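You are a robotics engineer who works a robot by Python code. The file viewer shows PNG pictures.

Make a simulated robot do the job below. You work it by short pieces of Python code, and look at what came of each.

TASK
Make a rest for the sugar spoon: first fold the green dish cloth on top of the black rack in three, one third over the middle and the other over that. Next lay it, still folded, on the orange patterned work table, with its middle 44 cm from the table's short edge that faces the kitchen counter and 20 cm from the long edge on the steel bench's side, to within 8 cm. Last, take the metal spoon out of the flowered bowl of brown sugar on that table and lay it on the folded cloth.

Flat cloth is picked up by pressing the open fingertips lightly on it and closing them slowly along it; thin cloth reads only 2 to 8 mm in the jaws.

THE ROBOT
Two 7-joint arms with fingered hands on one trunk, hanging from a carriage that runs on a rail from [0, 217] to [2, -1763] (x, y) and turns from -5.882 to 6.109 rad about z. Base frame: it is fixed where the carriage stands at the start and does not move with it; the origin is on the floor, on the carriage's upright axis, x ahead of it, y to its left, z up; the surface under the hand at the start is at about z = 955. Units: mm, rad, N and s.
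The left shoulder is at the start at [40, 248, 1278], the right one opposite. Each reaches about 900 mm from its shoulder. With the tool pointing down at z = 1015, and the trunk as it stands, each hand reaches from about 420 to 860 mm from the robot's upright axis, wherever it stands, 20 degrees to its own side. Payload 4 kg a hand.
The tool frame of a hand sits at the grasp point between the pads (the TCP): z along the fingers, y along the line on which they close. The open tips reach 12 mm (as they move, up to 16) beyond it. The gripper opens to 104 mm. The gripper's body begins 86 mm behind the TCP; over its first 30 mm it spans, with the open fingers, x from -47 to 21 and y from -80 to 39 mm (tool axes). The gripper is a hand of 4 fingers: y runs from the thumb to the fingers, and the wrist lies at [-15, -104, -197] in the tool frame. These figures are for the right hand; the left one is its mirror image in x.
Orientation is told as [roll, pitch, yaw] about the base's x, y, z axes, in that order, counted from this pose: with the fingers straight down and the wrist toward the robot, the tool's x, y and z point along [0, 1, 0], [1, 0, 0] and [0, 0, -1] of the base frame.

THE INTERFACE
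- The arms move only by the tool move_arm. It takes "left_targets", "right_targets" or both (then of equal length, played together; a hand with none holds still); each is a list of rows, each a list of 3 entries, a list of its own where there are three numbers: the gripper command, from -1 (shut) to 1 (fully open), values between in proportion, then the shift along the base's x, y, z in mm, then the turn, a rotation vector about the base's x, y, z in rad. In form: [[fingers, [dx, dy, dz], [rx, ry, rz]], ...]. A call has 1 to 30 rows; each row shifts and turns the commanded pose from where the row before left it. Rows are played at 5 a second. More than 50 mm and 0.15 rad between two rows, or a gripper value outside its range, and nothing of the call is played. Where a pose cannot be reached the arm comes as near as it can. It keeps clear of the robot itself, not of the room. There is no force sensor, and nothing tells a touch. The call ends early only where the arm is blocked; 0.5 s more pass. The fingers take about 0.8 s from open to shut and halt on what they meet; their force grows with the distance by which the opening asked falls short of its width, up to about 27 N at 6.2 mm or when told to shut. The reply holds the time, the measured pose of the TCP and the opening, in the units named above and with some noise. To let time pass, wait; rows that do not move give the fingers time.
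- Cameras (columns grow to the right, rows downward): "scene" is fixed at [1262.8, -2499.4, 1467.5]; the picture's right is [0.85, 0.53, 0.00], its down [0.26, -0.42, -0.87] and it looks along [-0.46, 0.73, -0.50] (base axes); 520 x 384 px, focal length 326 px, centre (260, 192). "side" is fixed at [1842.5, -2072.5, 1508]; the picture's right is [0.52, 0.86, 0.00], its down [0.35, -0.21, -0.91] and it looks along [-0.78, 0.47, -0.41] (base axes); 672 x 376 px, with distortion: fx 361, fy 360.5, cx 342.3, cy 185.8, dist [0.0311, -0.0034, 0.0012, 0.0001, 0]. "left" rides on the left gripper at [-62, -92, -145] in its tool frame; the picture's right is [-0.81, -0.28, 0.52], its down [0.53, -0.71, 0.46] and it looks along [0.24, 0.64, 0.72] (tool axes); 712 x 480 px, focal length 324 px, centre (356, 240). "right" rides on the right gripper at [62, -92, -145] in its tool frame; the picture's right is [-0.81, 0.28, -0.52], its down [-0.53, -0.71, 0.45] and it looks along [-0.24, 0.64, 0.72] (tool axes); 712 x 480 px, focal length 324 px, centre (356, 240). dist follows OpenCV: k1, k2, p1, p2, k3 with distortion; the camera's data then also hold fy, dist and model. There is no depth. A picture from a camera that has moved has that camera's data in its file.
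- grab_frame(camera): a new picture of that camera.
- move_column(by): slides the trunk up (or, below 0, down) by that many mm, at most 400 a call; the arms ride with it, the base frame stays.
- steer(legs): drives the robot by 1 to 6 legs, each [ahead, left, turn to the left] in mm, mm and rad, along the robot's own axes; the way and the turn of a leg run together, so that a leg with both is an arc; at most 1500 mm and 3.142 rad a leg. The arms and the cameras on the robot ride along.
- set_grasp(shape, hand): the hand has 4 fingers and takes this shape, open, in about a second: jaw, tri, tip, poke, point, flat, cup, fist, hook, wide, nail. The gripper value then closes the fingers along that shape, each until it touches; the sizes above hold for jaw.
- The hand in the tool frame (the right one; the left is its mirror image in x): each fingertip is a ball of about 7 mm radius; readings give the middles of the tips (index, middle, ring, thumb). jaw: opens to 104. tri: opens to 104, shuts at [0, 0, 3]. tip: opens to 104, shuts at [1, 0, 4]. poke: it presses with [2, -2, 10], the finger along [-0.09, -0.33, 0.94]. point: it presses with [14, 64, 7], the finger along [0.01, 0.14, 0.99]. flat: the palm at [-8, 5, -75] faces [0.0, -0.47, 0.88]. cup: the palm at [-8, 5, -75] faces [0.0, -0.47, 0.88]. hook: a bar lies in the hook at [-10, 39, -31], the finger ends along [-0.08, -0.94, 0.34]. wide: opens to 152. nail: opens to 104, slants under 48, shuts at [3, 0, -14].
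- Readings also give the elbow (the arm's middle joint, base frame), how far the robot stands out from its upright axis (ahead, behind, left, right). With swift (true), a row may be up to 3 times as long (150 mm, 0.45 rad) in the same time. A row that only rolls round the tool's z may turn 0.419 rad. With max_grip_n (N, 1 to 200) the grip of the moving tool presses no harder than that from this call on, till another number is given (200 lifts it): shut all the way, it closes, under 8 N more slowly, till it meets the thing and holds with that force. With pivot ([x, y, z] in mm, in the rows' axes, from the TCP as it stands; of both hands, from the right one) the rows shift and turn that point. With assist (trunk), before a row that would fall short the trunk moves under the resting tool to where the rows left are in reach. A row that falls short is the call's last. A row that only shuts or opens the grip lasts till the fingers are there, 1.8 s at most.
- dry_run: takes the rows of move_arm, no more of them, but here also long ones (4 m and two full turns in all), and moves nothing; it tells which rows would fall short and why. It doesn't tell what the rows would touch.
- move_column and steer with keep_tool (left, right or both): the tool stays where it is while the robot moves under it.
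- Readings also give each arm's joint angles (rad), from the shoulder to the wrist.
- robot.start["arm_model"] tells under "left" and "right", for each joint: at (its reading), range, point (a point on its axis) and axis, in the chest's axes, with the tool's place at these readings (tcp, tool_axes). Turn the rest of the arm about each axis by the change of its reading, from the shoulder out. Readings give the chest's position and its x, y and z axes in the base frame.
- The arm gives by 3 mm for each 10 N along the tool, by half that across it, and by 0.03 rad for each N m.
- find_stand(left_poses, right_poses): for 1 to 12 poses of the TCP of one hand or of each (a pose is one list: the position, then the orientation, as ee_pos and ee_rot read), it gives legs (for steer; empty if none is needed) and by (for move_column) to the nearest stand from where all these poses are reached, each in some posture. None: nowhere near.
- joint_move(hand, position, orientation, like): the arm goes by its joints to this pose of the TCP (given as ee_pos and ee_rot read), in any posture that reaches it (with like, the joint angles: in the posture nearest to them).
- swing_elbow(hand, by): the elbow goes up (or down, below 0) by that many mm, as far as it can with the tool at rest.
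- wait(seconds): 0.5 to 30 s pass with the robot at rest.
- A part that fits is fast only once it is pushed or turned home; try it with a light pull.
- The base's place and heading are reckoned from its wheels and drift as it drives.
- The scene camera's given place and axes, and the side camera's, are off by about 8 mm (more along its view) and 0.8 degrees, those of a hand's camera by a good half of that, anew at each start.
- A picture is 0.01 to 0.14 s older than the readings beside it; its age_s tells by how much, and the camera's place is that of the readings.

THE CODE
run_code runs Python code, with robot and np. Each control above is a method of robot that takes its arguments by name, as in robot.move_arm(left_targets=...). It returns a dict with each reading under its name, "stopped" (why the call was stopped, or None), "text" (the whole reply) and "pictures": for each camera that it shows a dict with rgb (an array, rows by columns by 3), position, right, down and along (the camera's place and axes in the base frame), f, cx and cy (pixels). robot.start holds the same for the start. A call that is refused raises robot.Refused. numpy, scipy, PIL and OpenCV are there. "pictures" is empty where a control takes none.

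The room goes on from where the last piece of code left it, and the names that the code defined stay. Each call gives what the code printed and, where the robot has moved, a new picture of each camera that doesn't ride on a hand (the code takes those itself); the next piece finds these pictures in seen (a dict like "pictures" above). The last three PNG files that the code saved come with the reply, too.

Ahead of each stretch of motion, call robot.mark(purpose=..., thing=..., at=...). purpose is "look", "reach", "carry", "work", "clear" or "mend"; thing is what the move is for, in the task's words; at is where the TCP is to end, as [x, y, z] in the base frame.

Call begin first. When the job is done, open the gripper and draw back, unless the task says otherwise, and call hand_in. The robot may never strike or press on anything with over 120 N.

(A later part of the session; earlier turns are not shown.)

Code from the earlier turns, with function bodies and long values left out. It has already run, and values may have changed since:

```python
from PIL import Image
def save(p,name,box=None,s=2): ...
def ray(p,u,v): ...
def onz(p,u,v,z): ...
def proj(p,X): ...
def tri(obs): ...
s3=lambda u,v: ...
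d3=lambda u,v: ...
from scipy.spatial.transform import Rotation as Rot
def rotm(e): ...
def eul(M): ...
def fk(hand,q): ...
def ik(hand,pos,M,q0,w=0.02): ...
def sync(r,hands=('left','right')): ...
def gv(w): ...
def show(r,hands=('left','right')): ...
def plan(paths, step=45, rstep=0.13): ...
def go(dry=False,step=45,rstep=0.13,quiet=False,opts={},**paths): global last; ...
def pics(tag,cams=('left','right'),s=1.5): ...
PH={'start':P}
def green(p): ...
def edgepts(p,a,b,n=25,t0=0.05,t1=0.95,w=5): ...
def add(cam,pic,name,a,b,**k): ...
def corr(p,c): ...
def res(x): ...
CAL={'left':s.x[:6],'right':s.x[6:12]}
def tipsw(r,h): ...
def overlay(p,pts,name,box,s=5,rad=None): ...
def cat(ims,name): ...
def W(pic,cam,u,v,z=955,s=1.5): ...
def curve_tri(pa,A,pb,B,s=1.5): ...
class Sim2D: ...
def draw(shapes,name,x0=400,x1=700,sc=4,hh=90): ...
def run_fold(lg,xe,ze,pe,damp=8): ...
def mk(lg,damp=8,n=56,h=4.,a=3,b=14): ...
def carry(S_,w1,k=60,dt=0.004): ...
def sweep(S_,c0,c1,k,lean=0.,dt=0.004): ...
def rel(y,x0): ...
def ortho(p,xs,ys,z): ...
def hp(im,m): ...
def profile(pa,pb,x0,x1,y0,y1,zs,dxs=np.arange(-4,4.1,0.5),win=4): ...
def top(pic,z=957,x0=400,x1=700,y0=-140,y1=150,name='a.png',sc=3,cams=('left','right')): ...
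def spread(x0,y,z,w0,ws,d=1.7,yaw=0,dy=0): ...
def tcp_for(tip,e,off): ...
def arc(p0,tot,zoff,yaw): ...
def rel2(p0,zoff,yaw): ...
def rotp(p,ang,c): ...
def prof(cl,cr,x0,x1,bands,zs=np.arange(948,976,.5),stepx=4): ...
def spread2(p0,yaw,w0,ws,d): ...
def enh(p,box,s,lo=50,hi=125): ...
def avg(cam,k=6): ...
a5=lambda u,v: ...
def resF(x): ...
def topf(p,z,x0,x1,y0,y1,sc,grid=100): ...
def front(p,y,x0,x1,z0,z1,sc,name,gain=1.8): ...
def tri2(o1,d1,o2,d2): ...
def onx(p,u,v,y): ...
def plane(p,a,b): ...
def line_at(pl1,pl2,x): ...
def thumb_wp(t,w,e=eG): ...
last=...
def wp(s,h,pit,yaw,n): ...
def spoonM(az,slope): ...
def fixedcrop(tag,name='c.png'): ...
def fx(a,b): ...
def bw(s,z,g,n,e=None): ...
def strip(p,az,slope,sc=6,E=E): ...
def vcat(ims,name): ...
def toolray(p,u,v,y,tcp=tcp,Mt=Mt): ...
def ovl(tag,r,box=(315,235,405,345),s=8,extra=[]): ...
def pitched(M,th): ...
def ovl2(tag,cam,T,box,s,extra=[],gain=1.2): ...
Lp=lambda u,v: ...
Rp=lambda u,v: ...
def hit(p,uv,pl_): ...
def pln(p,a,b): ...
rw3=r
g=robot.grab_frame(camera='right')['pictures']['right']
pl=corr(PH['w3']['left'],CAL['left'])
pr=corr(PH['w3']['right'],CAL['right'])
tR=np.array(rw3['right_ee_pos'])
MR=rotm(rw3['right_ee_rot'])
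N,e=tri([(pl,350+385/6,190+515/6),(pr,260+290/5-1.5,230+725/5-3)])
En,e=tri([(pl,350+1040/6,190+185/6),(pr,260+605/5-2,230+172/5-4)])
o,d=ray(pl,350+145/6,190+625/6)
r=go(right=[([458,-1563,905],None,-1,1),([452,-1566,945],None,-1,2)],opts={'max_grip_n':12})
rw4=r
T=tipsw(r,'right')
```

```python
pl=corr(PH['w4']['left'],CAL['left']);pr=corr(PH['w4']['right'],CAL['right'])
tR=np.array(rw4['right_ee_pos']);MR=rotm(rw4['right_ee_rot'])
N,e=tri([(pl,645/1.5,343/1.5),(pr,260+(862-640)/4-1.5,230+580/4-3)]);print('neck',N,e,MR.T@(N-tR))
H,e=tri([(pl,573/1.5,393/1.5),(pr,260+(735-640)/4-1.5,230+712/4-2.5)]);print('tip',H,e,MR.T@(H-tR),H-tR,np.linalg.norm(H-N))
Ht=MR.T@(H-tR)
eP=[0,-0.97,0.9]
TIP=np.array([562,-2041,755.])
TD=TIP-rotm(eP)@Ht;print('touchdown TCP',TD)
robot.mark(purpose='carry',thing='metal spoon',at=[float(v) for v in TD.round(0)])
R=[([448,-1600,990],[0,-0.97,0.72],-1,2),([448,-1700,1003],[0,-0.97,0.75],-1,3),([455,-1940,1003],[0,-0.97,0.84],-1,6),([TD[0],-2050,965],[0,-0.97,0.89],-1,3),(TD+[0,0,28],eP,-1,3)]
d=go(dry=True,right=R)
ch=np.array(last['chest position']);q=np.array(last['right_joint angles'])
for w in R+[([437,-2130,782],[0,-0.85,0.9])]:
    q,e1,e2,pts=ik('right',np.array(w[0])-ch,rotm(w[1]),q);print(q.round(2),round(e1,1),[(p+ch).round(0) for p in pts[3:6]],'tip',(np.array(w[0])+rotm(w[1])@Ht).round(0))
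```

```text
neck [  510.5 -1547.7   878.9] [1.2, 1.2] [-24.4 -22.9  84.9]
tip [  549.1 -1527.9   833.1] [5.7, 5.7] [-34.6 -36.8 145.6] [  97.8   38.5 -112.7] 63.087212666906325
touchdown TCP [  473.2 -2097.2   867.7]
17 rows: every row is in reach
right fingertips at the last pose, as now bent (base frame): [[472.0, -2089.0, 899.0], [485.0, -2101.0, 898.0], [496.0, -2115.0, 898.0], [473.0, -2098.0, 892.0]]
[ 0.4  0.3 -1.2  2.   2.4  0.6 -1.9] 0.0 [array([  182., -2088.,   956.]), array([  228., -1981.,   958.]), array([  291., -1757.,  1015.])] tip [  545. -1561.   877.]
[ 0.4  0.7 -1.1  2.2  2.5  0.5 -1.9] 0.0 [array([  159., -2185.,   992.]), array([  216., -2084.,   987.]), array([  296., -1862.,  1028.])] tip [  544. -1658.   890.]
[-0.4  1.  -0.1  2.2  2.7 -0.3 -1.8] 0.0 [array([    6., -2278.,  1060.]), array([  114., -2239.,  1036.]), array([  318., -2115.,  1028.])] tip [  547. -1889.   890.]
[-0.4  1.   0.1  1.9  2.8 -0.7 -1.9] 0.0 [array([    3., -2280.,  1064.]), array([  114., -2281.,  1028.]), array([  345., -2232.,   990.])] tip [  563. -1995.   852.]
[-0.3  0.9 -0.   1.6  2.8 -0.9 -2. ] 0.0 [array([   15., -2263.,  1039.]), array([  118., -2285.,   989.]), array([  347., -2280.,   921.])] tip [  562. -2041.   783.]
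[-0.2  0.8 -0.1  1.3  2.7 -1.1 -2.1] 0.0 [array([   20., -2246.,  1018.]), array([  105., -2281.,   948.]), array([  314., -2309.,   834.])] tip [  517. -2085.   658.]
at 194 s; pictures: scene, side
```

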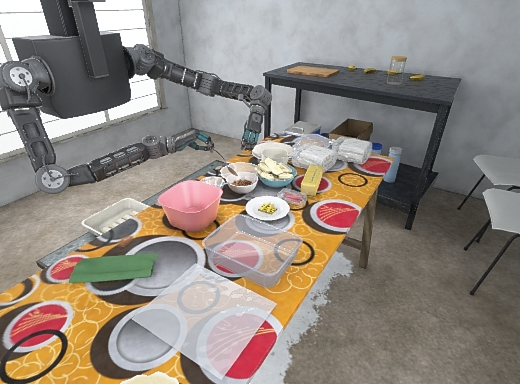

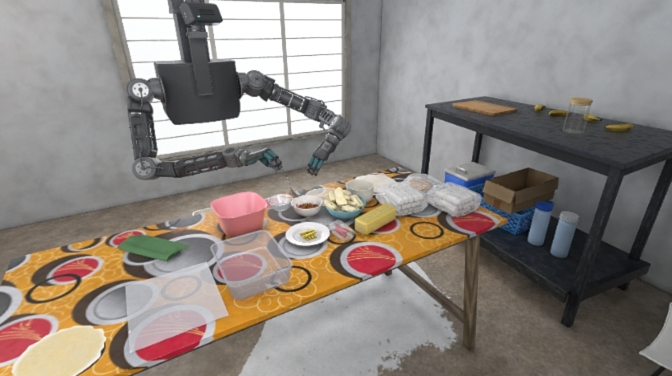

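```python
R=[([450,-1598,995],[0,-0.97,0.72],-1,2),([452,-1700,1015],[0,-0.97,0.75],-1,3),([460,-1940,1013],[0,-0.97,0.84],-1,6),([TD[0],-2050,968],[0,-0.97,0.89],-1,3),(TD+[0,0,25],eP,-1,3)]
d=go(dry=True,right=R)
if 'every row is in reach' in d['text']:
    r=go(right=R,opts={'max_grip_n':12}); rx0=r
    pics('x0',['right']); T=tipsw(r,'right')
    for c in ('scene','side'): PH['x0'][c]=robot.grab_frame(camera=c)['pictures'][c]
    cat([Image.fromarray(PH['x0']['scene']['rgb']).crop((60,195,190,305)).resize((780,660),Image.BICUBIC),Image.fromarray(PH['x0']['side']['rgb']).crop((85,180,215,290)).resize((780,660),Image.BICUBIC)],'c.png')
    cat([ovl2('w4','right',tipsw(rw4,'right'),(260,230,420,440),4,gain=1.1),ovl2('x0','right',T,(260,230,420,440),4,gain=1.3)],'b.png')
```

```text
17 rows: every row is in reach
right fingertips at the last pose, as now bent (base frame): [[471.0, -2089.0, 896.0], [484.0, -2101.0, 895.0], [495.0, -2115.0, 895.0], [473.0, -2098.0, 890.0]]
t 198.2 stopped None base [-2.2, -1761.5, 0.001] chest [2.6, -1760.3, 1239.4]
right [472.4, -2097.2, 893.3] [0.01, -0.972, 0.893] w 0.0 cmd [  473.2 -2097.2   892.7] elbow [7.7, -2222.0, 998.8] 
   tips [[6.2, 6.3, 3.0], [-11.2, 3.5, 2.0], [-28.2, 2.2, -0.1], [-0.2, -2.3, 1.7]] q [-0.269, 0.709, 0.152, 1.581, 2.454, -1.026, -1.78]
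at 198 s; pictures: scene, side, right.png, c.png, b.png
```

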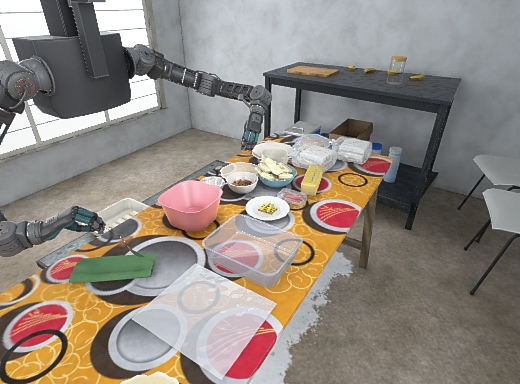

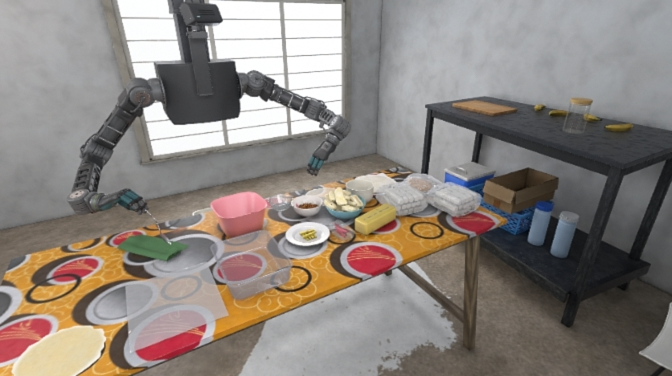

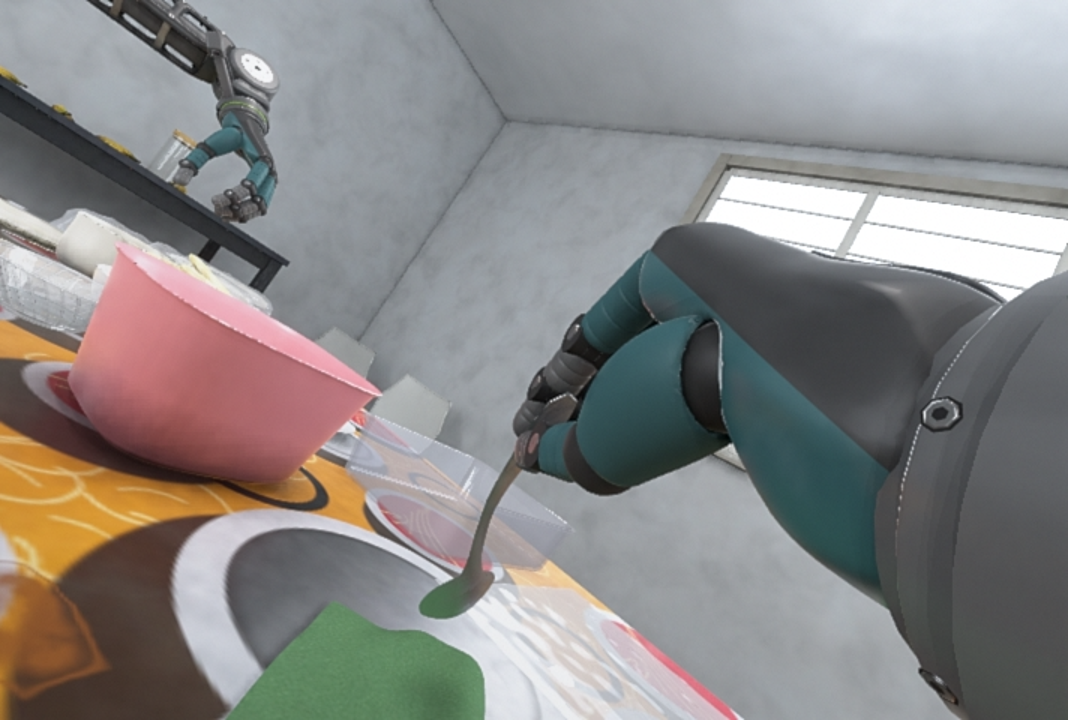

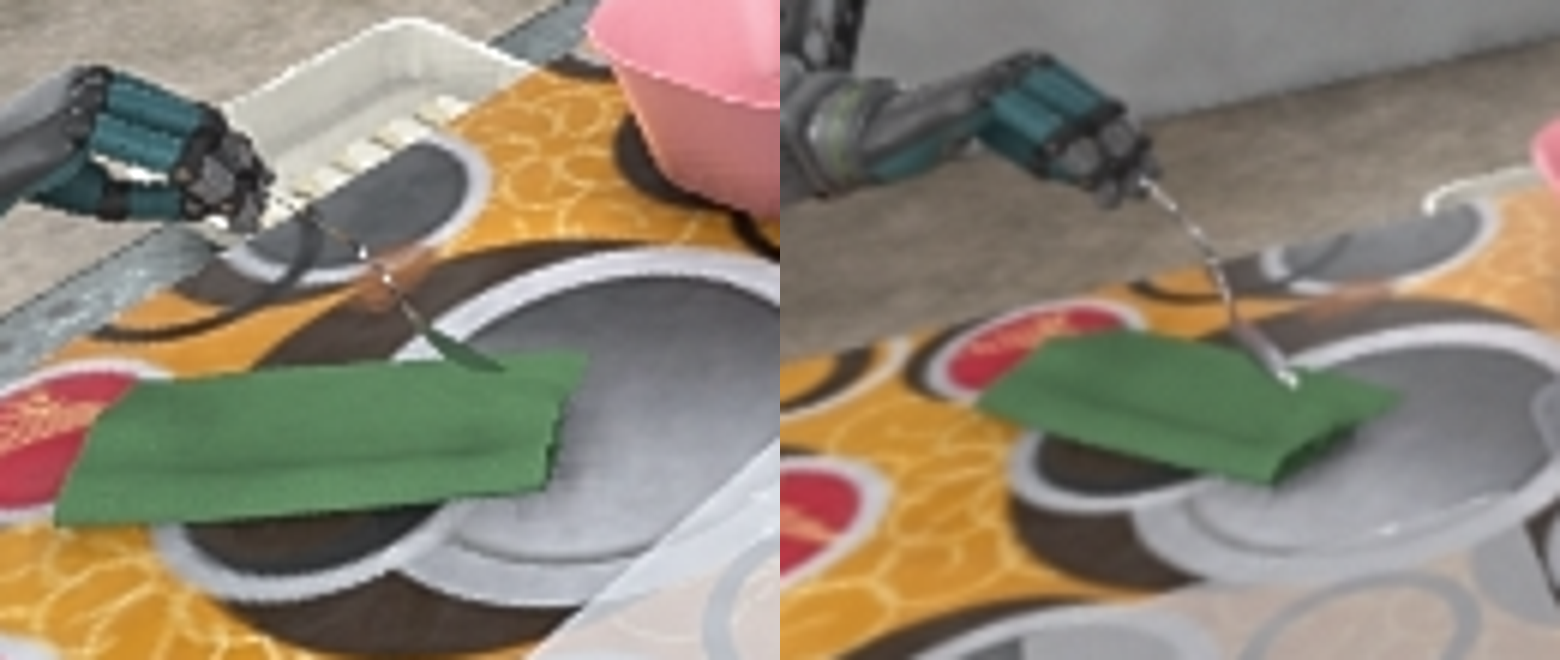

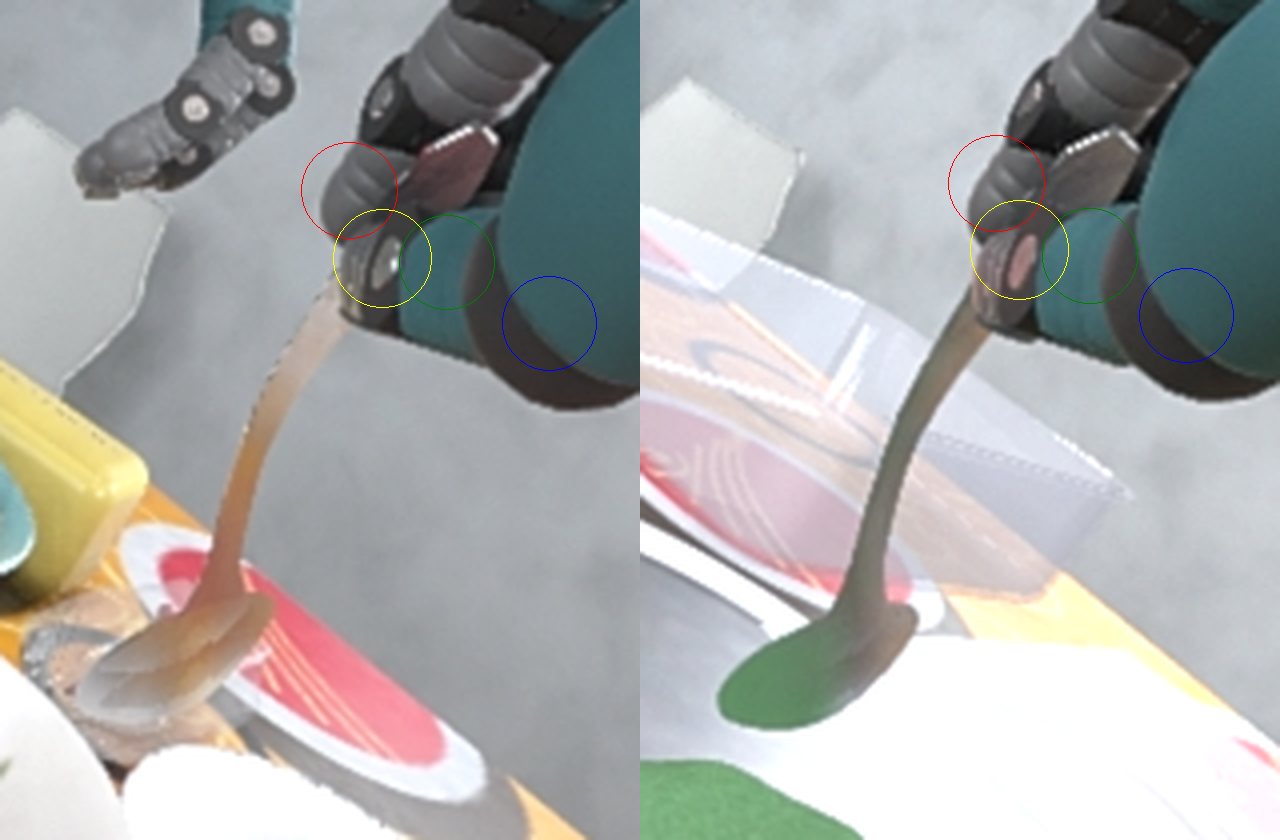

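```python
sc=corr(PH['x0']['scene'],CAL['scene']); sd=corr(PH['x0']['side'],CAL['side']); pr=corr(PH['x0']['right'],CAL['right'])
tp,e=tri([(sc,60+505/6,195+368/6),(sd,85+(1295-780)/6,180+385/6)]);print(tp,e)
tp2,e=tri([(sc,60+505/6,195+368/6),(sd,85+(1295-780)/6,180+385/6),(pr,260+(740-640)/4-1,230+712/4-2)]);print(tp2,e)
nk,e=tri([(sc,60+425/6,195+328/6),(sd,85+(1235-780)/6,180+322/6),(pr,260+(862-640)/4-1,230+590/4-3)]);print(nk,e)
C=np.array([490,-2098]);dC=np.array([0.782,0.623]);lC=np.array([-0.623,0.782])
for X in (tp,tp2,nk,np.array(rx0['right_ee_pos'])): print('along',(X[:2]-C)@dC,'left',(X[:2]-C)@lC,'z',X[2])
print(np.linalg.norm(tp2-rx0['right_ee_pos']))
```

```text
[  560.2 -2040.1   778.9] [1.7, 1.7]
[  558.4 -2039.6   777.5] [1.9, 1.8, 0.3]
[  539.2 -2063.6   818.2] [2.4, 0.5, 2.8]
along 90.90533900486795 left 1.5373267239502952 z 778.8852283316701
along 89.83624254000055 left 3.0513758646454465 z 777.4742132412009
along 59.93974505337112 left -3.7341225247924097 z 818.1815078366517
along -13.264799999999905 left 11.590400000000157 z 893.3
155.3128066973708
at 198 s; pictures: none, as the robot has not moved
```

```python
def cw(al,le,z,pit,g=-1,n=2): return (list(C+dC*al+lC*le+np.array([0.6,0]))+[z-0.6],[0,pit,0.9],g,n)
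robot.mark(purpose='carry',thing='metal spoon',at=[float(v) for v in np.round(cw(-62,6,783,-0.9)[0])])
R=[cw(-13,10,866,-0.97),cw(-36,9,840,-0.99),cw(-52,8,815,-1.0)]
d=go(dry=True,right=R+[cw(-60,7,796,-0.97),cw(-63,6,783,-0.9)])
if 'every row is in reach' in d['text']:
    r=go(right=R,opts={'max_grip_n':5}); rx1=r
    pics('x1',['right']); T=tipsw(r,'right')
    for c in ('scene','side'): PH['x1'][c]=robot.grab_frame(camera=c)['pictures'][c]
    fixedcrop('x1')
    ovl2('x1','right',T,(240,220,420,400),5,gain=1.3).save('b.png')
```

```text
10 rows: every row is in reach
right fingertips at the last pose, as now bent (base frame): [[436.0, -2125.0, 786.0], [448.0, -2138.0, 784.0], [460.0, -2150.0, 785.0], [437.0, -2134.0, 780.0]]
t 199.7 stopped None base [-2.2, -1761.5, 0.001] chest [2.6, -1760.1, 1240.2]
right [444.2, -2125.5, 815.9] [0.006, -1.004, 0.891] w 0.0 cmd [  445.  -2124.1   814.4] elbow [15.6, -2199.9, 978.2] 
   tips [[6.2, 6.3, 4.5], [-10.9, 4.1, 3.2], [-28.2, 2.2, -0.1], [-0.1, -4.6, 2.2]] q [-0.223, 0.616, 0.143, 1.302, 2.468, -1.239, -1.972]
at 200 s; pictures: scene, side, right.png, c.png, b.png
```

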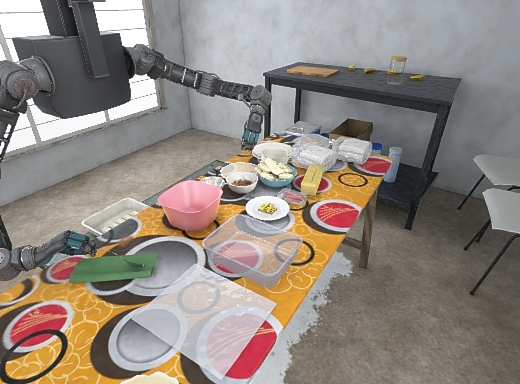

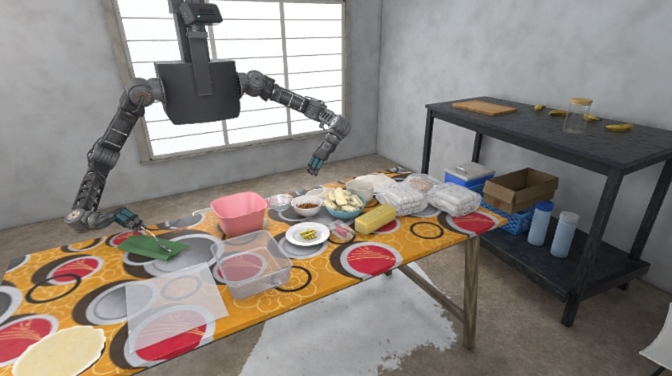

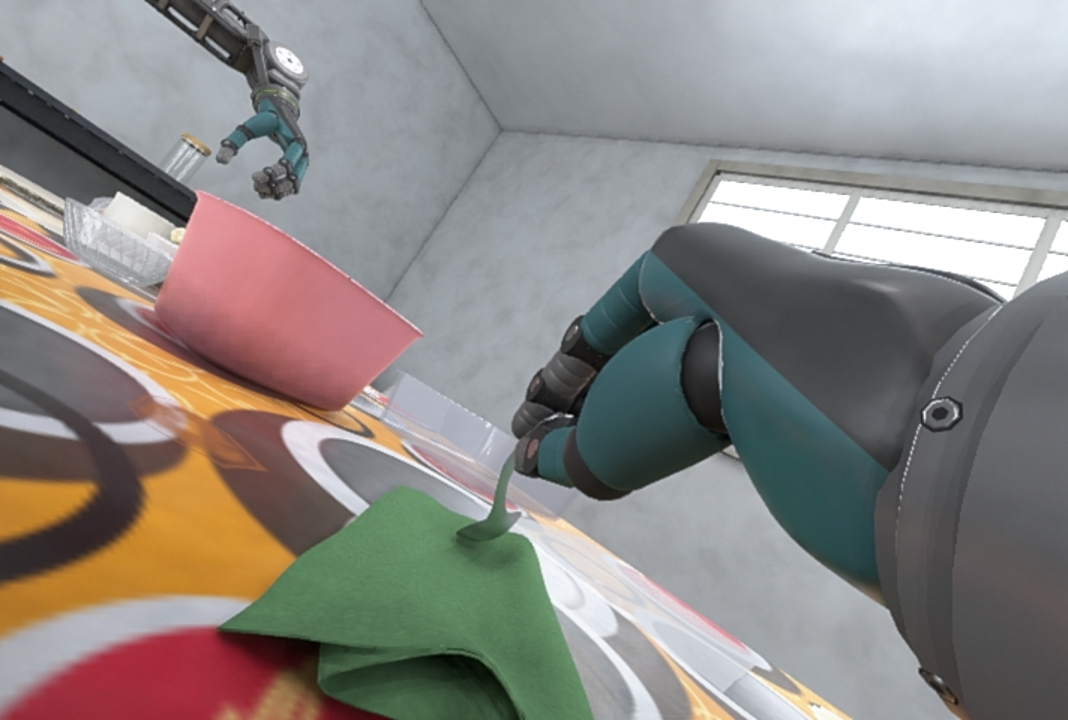

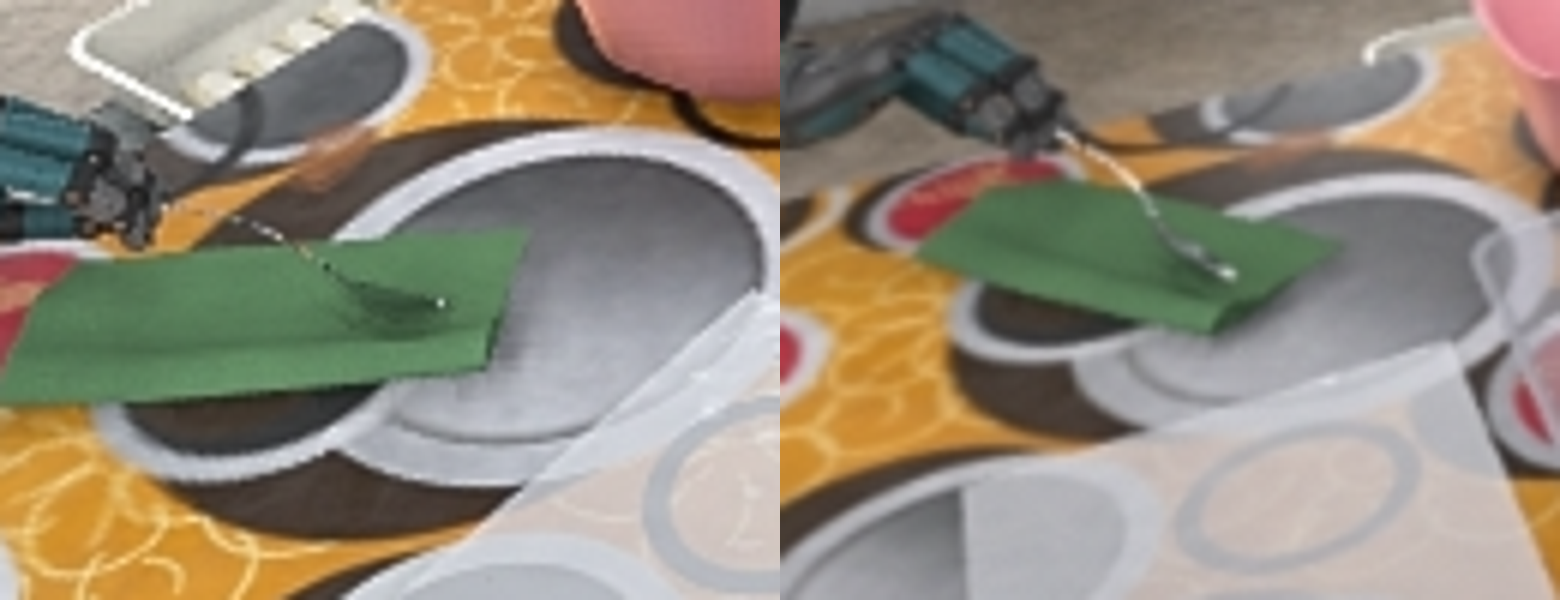

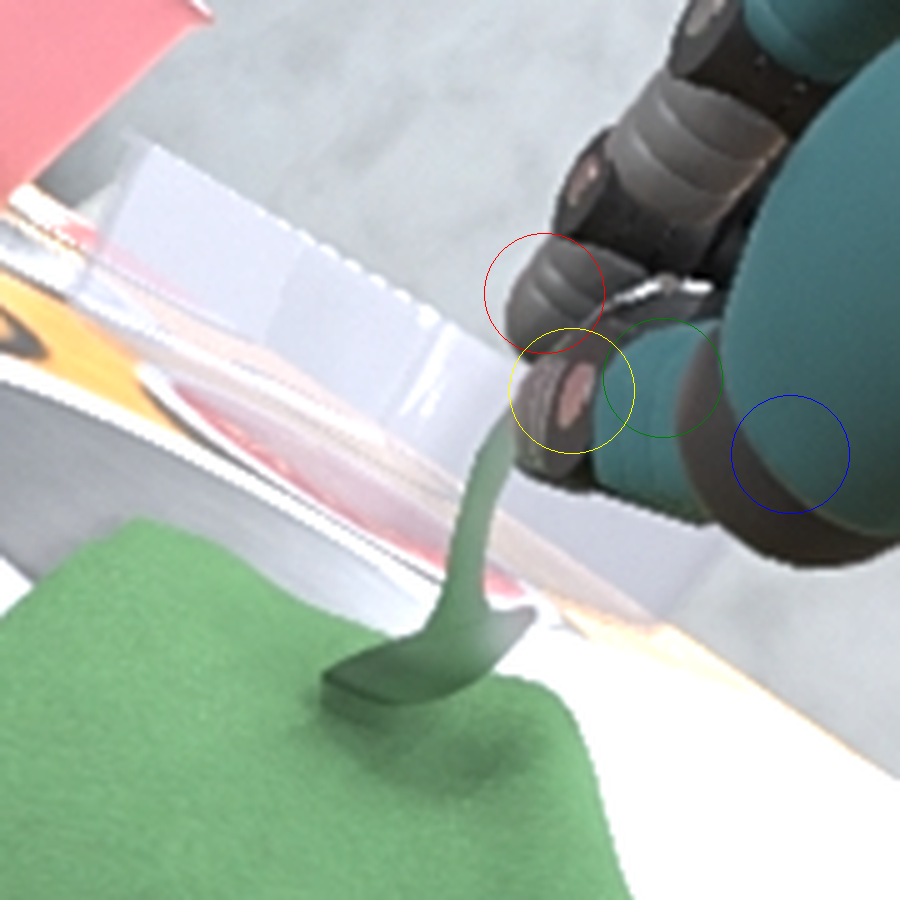

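```python
fw=np.r_[dC,0]
def cw2(al,le,z,pit,ro,g=-1,n=2): return (list(C+dC*al+lC*le+np.array([0.6,0.8]))+[z-1.2],Rot.from_rotvec(fw*ro).as_matrix()@rotm([0,pit,0.88]),g,n)
R=[cw2(-59,6,797,-0.97,0.14),cw2(-62,4,783,-0.92,0.28),cw2(-62,4,781,-0.88,0.3,gv(14),3)]
M=R[-1][1];T0=np.array(R[-1][0])
for n,a in {'wrist':(-15,-104,-197),'cam':(62,-92,-145),'body':(-47,-60,-96),'flange':(-35,-105,-140),'ring':(-28,8,0),'thumbj':(0,-28,-20)}.items(): print(n,(T0+M@a).round(0))
d=go(dry=True,right=R)
if 'every row is in reach' in d['text']:
    r=go(right=R,opts={'max_grip_n':5}); rx2=r
    pics('x2',['right']); T=tipsw(r,'right'); print(T)
    for c in ('scene','side'): PH['x2'][c]=robot.grab_frame(camera=c)['pictures'][c]
    fixedcrop('x2')
    ovl2('x2','right',T,(240,220,420,400),5,gain=1.3).save('b.png')
```

```text
wrist [  319. -2319.   806.]
cam [  288. -2230.   808.]
body [  405. -2250.   774.]
flange [  355. -2289.   767.]
ring [  465. -2147.   778.]
thumbj [  417. -2156.   769.]
7 rows: every row is in reach
right fingertips at the last pose, as now bent (base frame): [[440.0, -2125.0, 785.0], [451.0, -2137.0, 779.0], [461.0, -2150.0, 774.0], [437.0, -2134.0, 776.0]]
t 201.7 stopped None base [-2.2, -1761.5, 0.001] chest [2.8, -1760.3, 1239.4]
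right [440.0, -2133.8, 780.3] [0.468, -0.883, 0.512] w 14.8 cmd [  439.6 -2132.7   779.8] elbow [33.3, -2200.4, 974.2] 
   tips [[6.3, 16.4, 4.7], [-10.2, 15.1, 3.5], [-27.8, 14.2, 0.1], [-0.1, -14.7, 3.2]] q [-0.155, 0.625, 0.082, 1.157, 2.445, -1.253, -1.744]
[[  446.2 -2121.4   792.1]
 [  457.2 -2132.7   787.1]
 [  468.5 -2146.2   783.3]
 [  433.2 -2136.1   767.1]]
at 202 s; pictures: scene, side, right.png, c.png, b.png
```

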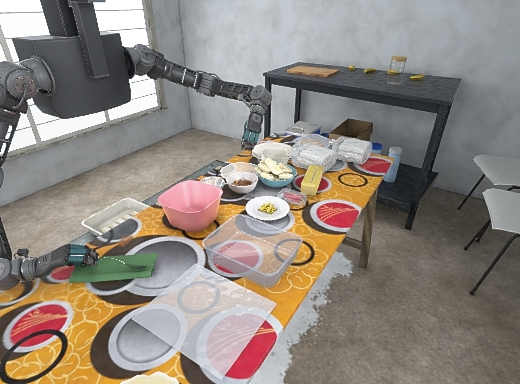

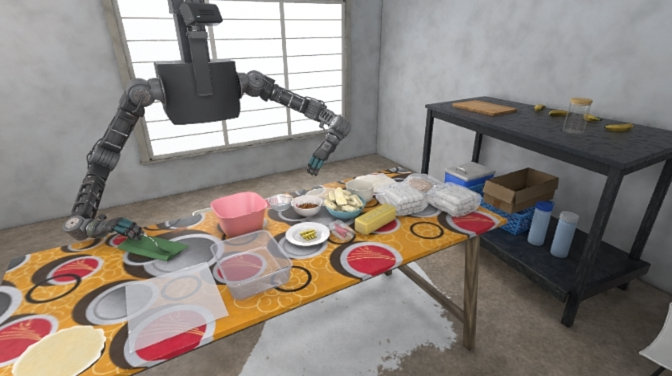

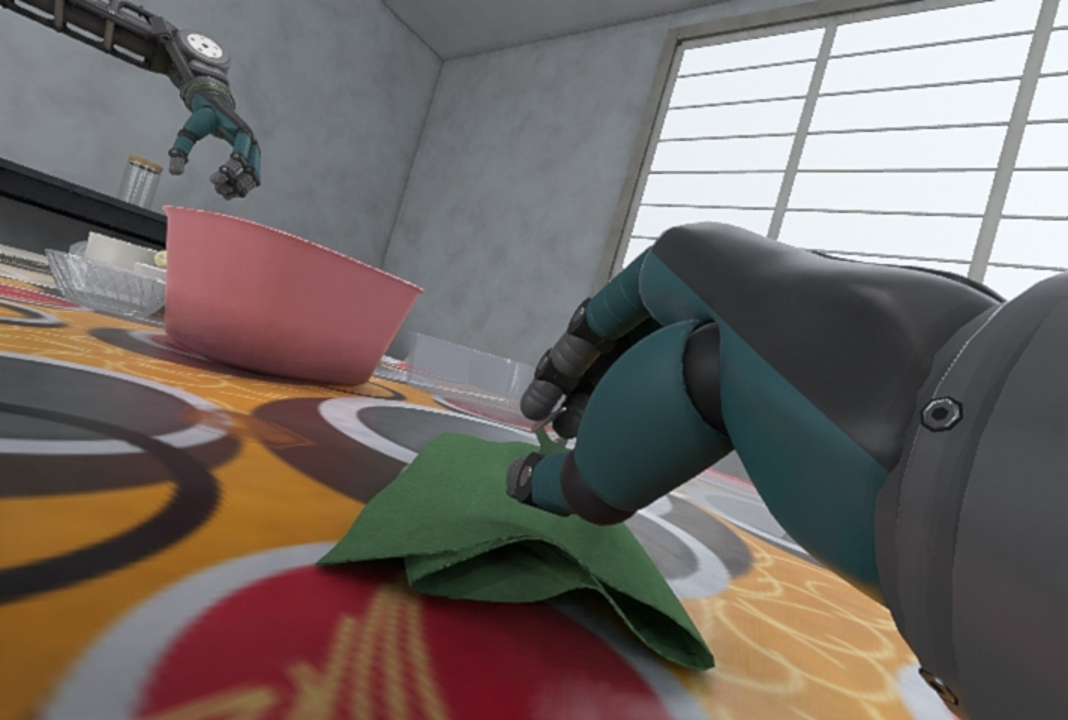

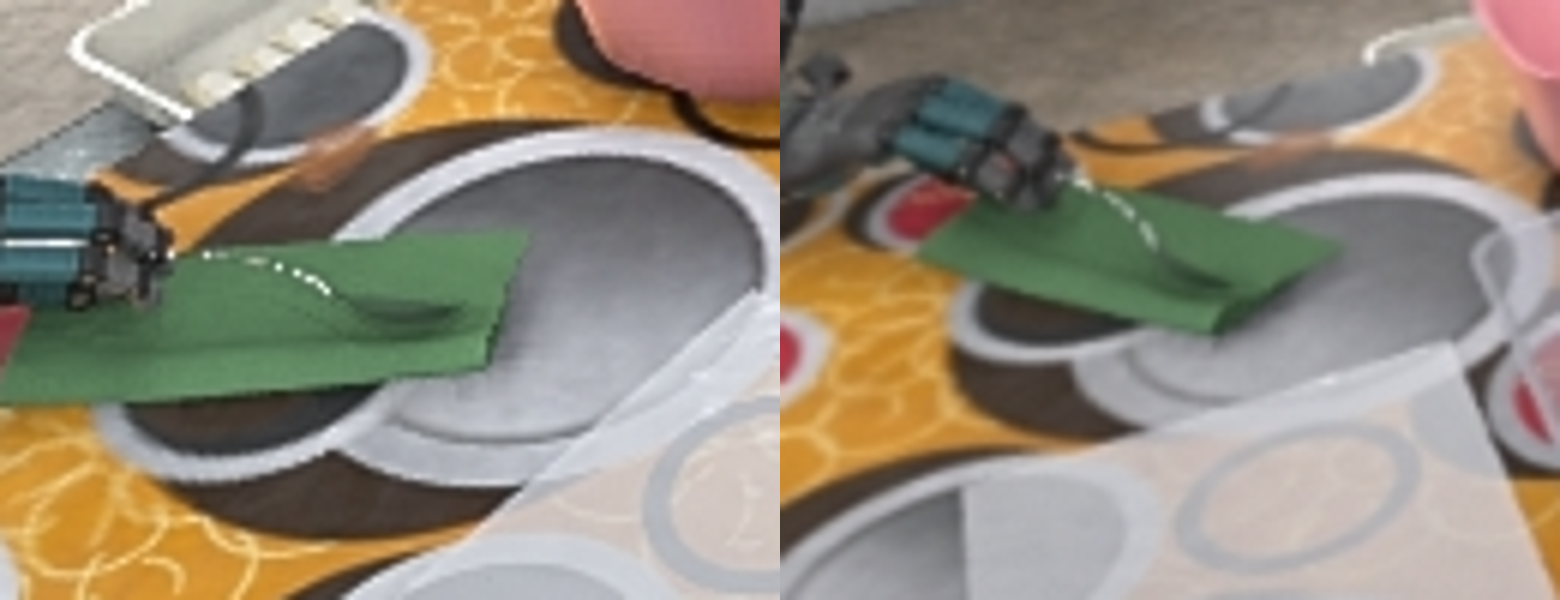

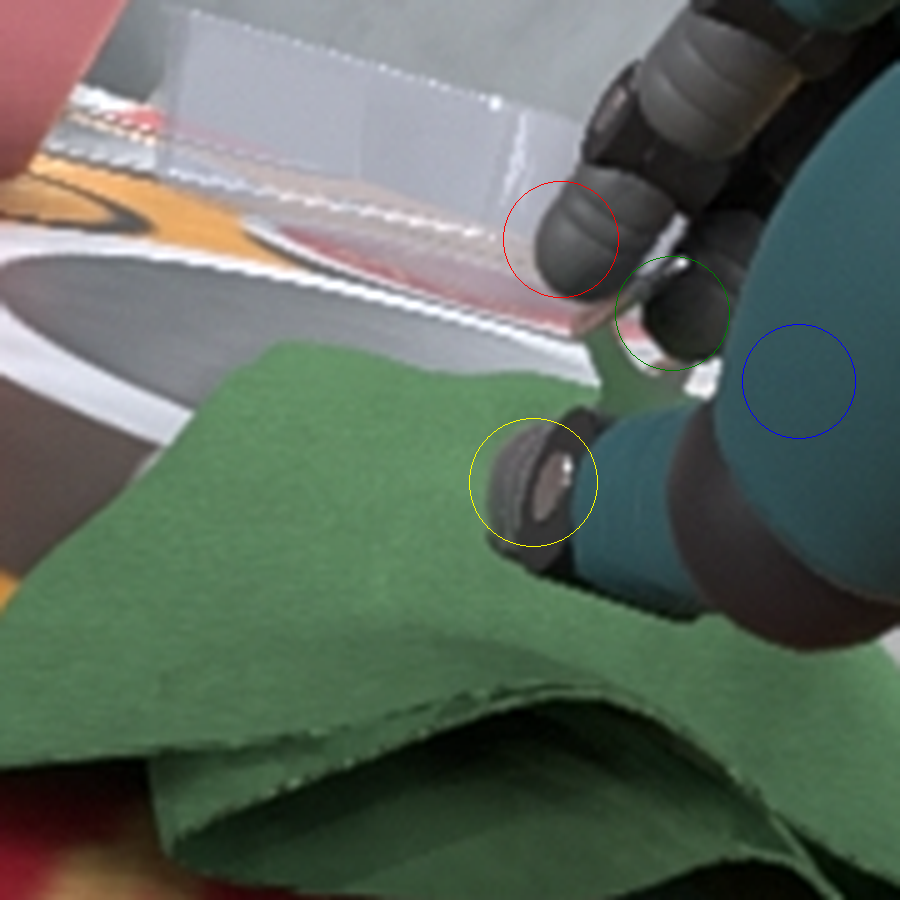

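```python
sc=corr(PH['x2']['scene'],CAL['scene']); sd=corr(PH['x2']['side'],CAL['side']); pr=corr(PH['x2']['right'],CAL['right'])
S=lambda u,v:(70+u/6,215+v/6); Dd=lambda u,v:(95+(u-780)/6,205+v/6)
tR=np.array(rx2['right_ee_pos']);MR=rotm(rx2['right_ee_rot'])
def rep(n,X): print(n,X.round(1),'along %.0f left %.0f'%((X[:2]-C)@dC,(X[:2]-C)@lC),'tool',(MR.T@(X-tR)).round(1))
X,e=tri([(sc,*S(462,310)),(sd,*Dd(1230,286))]);rep('tip',X)
for le in (-8,0,8):
    PV=(np.r_[lC,0],lC@C+le)
    for uv in [(330,292),(275,266),(210,255),(172,257)]: rep(('scene',le,uv),hit(sc,S(*uv),PV))
    for uv in [(1152,243),(1122,203),(1078,182)]: rep(('side',le,uv),hit(sd,Dd(*uv),PV))
for x in tipsw(rx2,'right'): rep('tip',x)
g=robot.grab_frame(camera='right')['pictures']['right']
Image.fromarray(np.clip(g['rgb'].astype(float)*2.0,0,255).astype(np.uint8)).crop((335,245,405,325)).resize((840,960),Image.LANCZOS).save('b.png')
g=robot.grab_frame(camera='left')['pictures']['left']
Image.fromarray(np.clip(g['rgb'].astype(float)*1.5,0,255).astype(np.uint8)).crop((470,10,620,100)).resize((1350,810),Image.LANCZOS).save('a.png')
```

```text
tip [  577.9 -2049.8   754.4] along 99 left -17 tool [-58.6  82.4 128.5]
('scene', -8, (330, 292)) [  521.  -2083.5   765.2] along 33 left -8 tool [-33.8  48.8  76.1]
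('scene', -8, (275, 266)) [  503.  -2097.9   784.9] along 10 left -8 tool [-23.6  49.6  47.6]
('scene', -8, (210, 255)) [  480.1 -2116.1   794.9] along -19 left -8 tool [-14.8  39.   19.9]
('scene', -8, (172, 257)) [  465.9 -2127.4   795.2] along -37 left -8 tool [-11.1  27.8   6.1]
('side', -8, (1152, 243)) [  519.4 -2084.8   763.1] along 31 left -8 tool [-34.   45.9  75.7]
('side', -8, (1122, 203)) [  506.2 -2095.3   788.3] along 14 left -8 tool [-23.4  54.8  48.8]
('side', -8, (1078, 182)) [  480.7 -2115.7   796.2] along -18 left -8 tool [-14.6  40.4  19.7]
('scene', 0, (330, 292)) [  513.5 -2079.3   758.1] along 30 left 0 tool [-27.7  40.5  80.3]
('scene', 0, (275, 266)) [  495.3 -2093.8   778. ] along 7 left 0 tool [-17.3  41.3  51.6]
('scene', 0, (210, 255)) [  472.2 -2112.2   788. ] along -23 left 0 tool [-8.5 30.5 23.6]
('scene', 0, (172, 257)) [  457.8 -2123.6   788.4] along -41 left -0 tool [-4.7 19.2  9.6]
('side', 0, (1152, 243)) [  506.4 -2084.9   755.7] along 21 left -0 tool [-26.6  32.9  74.9]
('side', 0, (1122, 203)) [  493.1 -2095.5   781.1] along 4 left -0 tool [-15.9  41.9  47.7]
('side', 0, (1078, 182)) [  467.3 -2116.1   789.1] along -29 left -0 tool [-7.  27.4 18.4]
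('scene', 8, (330, 292)) [  505.9 -2075.1   751. ] along 27 left 8 tool [-21.6  32.1  84.6]
('scene', 8, (275, 266)) [  487.6 -2089.7   771.1] along 3 left 8 tool [-11.1  32.9  55.6]
('scene', 8, (210, 255)) [  464.2 -2108.3   781.2] along -27 left 8 tool [-2.2 22.  27.3]
('scene', 8, (172, 257)) [  449.7 -2119.9   781.5] along -45 left 8 tool [ 1.6 10.7 13.2]
('side', 8, (1152, 243)) [  493.4 -2085.    748.2] along 11 left 8 tool [-19.2  19.9  74.1]
('side', 8, (1122, 203)) [  480.  -2095.7   773.9] along -6 left 8 tool [-8.4 29.1 46.7]
('side', 8, (1078, 182)) [  454.  -2116.5   781.9] along -40 left 8 tool [ 0.6 14.4 17.1]
tip [  446.2 -2121.4   792.1] along -49 left 9 tool [ 6.3 16.4  4.7]
tip [  457.2 -2132.7   787.1] along -47 left -7 tool [-10.2  15.1   3.5]
tip [  468.5 -2146.2   783.3] along -47 left -24 tool [-27.8  14.2   0.1]
tip [  433.2 -2136.1   767.1] along -68 left 6 tool [ -0.1 -14.7   3.2]
at 202 s; pictures: b.png, a.png
```

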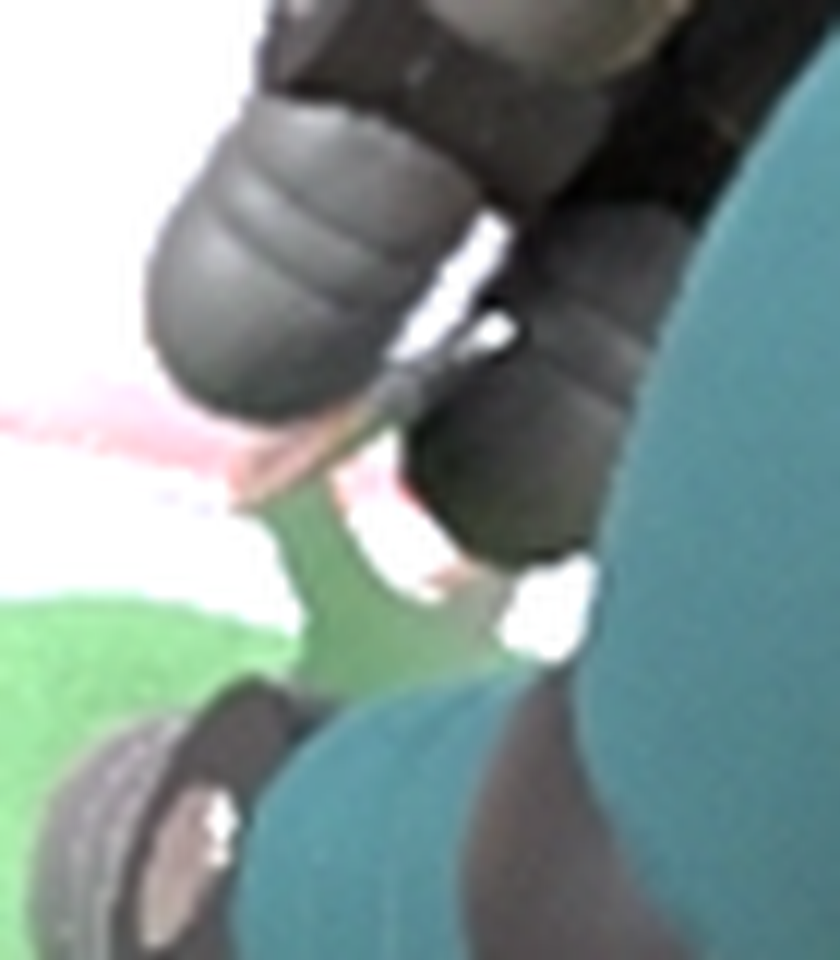

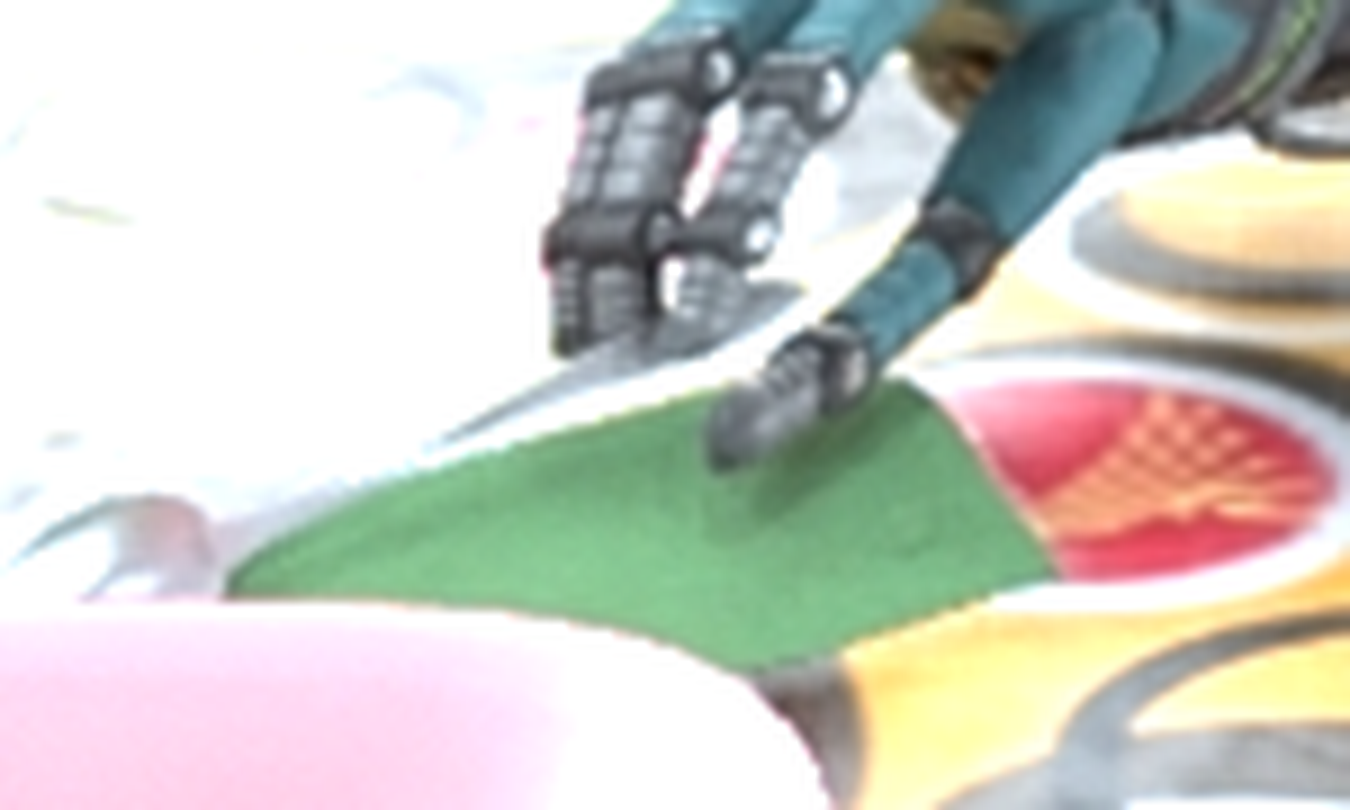

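```python
robot.mark(purpose='clear',thing='metal spoon',at=[420,-2155,776])
def fwp(al,le,z,pit,ro,w,n):
    M=Rot.from_rotvec(fw*ro).as_matrix()@rotm([0,pit,0.84])
    F=np.r_[C+dC*al+lC*le,z];T=F-M@np.array([-2.3,w/2+7.5,4])
    print('thumb',(T+M@[0,-w/2-7.5,3]).round(0),'ring',(T+M@[-28,w/2+7.5,0]).round(0),'tcp',T.round(0),'wrist',(T+M@[-15,-104,-197]).round(0))
    return (T+[0,0.8,-0.8],M,gv(w),n)
R=[fwp(-50,1,789,-0.55,0.36,28,3),fwp(-52,1,782,-0.22,0.43,40,3),fwp(-54,1,772,0.08,0.48,46,3)]
d=go(dry=True,right=R)
if 'every row is in reach' in d['text']:
    r=go(right=R,opts={'max_grip_n':5}); rx3=r
    pics('x3',['right']); T=tipsw(r,'right'); print(T)
    for c in ('scene','side'): PH['x3'][c]=robot.grab_frame(camera=c)['pictures'][c]
    fixedcrop('x3')
    g=robot.grab_frame(camera='left')['pictures']['left']
    Image.fromarray(np.clip(g['rgb'].astype(float)*1.2,0,255).astype(np.uint8)).crop((470,10,620,100)).resize((1350,810),Image.LANCZOS).save('a.png')
```

```text
thumb [  419. -2148.   767.] ring [  468. -2147.   783.] tcp [  433. -2140.   781.] wrist [  339. -2321.   871.]
thumb [  408. -2164.   769.] ring [  467. -2147.   775.] tcp [  428. -2148.   779.] wrist [  384. -2318.   917.]
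thumb [  406. -2176.   774.] ring [  466. -2147.   764.] tcp [  427. -2154.   776.] wrist [  436. -2301.   944.]
9 rows: every row is in reach
right fingertips at the last pose, as now bent (base frame): [[432.0, -2137.0, 776.0], [444.0, -2146.0, 768.0], [454.0, -2160.0, 764.0], [416.0, -2165.0, 774.0]]
t 204.4 stopped None base [-2.2, -1761.5, 0.001] chest [2.5, -1760.2, 1239.4]
right [427.1, -2155.3, 777.4] [0.474, -0.002, 0.856] w 45.4 cmd [  427.  -2153.    775.6] elbow [106.7, -2276.1, 1061.9] 
   tips [[6.1, 30.1, 3.9], [-11.4, 30.0, 4.5], [-28.0, 30.6, 0.7], [0.3, -31.4, 3.1]] q [0.187, 1.004, -0.417, 1.316, 1.881, -1.243, -0.963]
[[  441.4 -2127.8   776.8]
 [  452.9 -2137.9   768.3]
 [  465.7 -2148.3   764.1]
 [  405.3 -2177.9   774.7]]
at 204 s; pictures: scene, side, right.png, c.png, a.png
```

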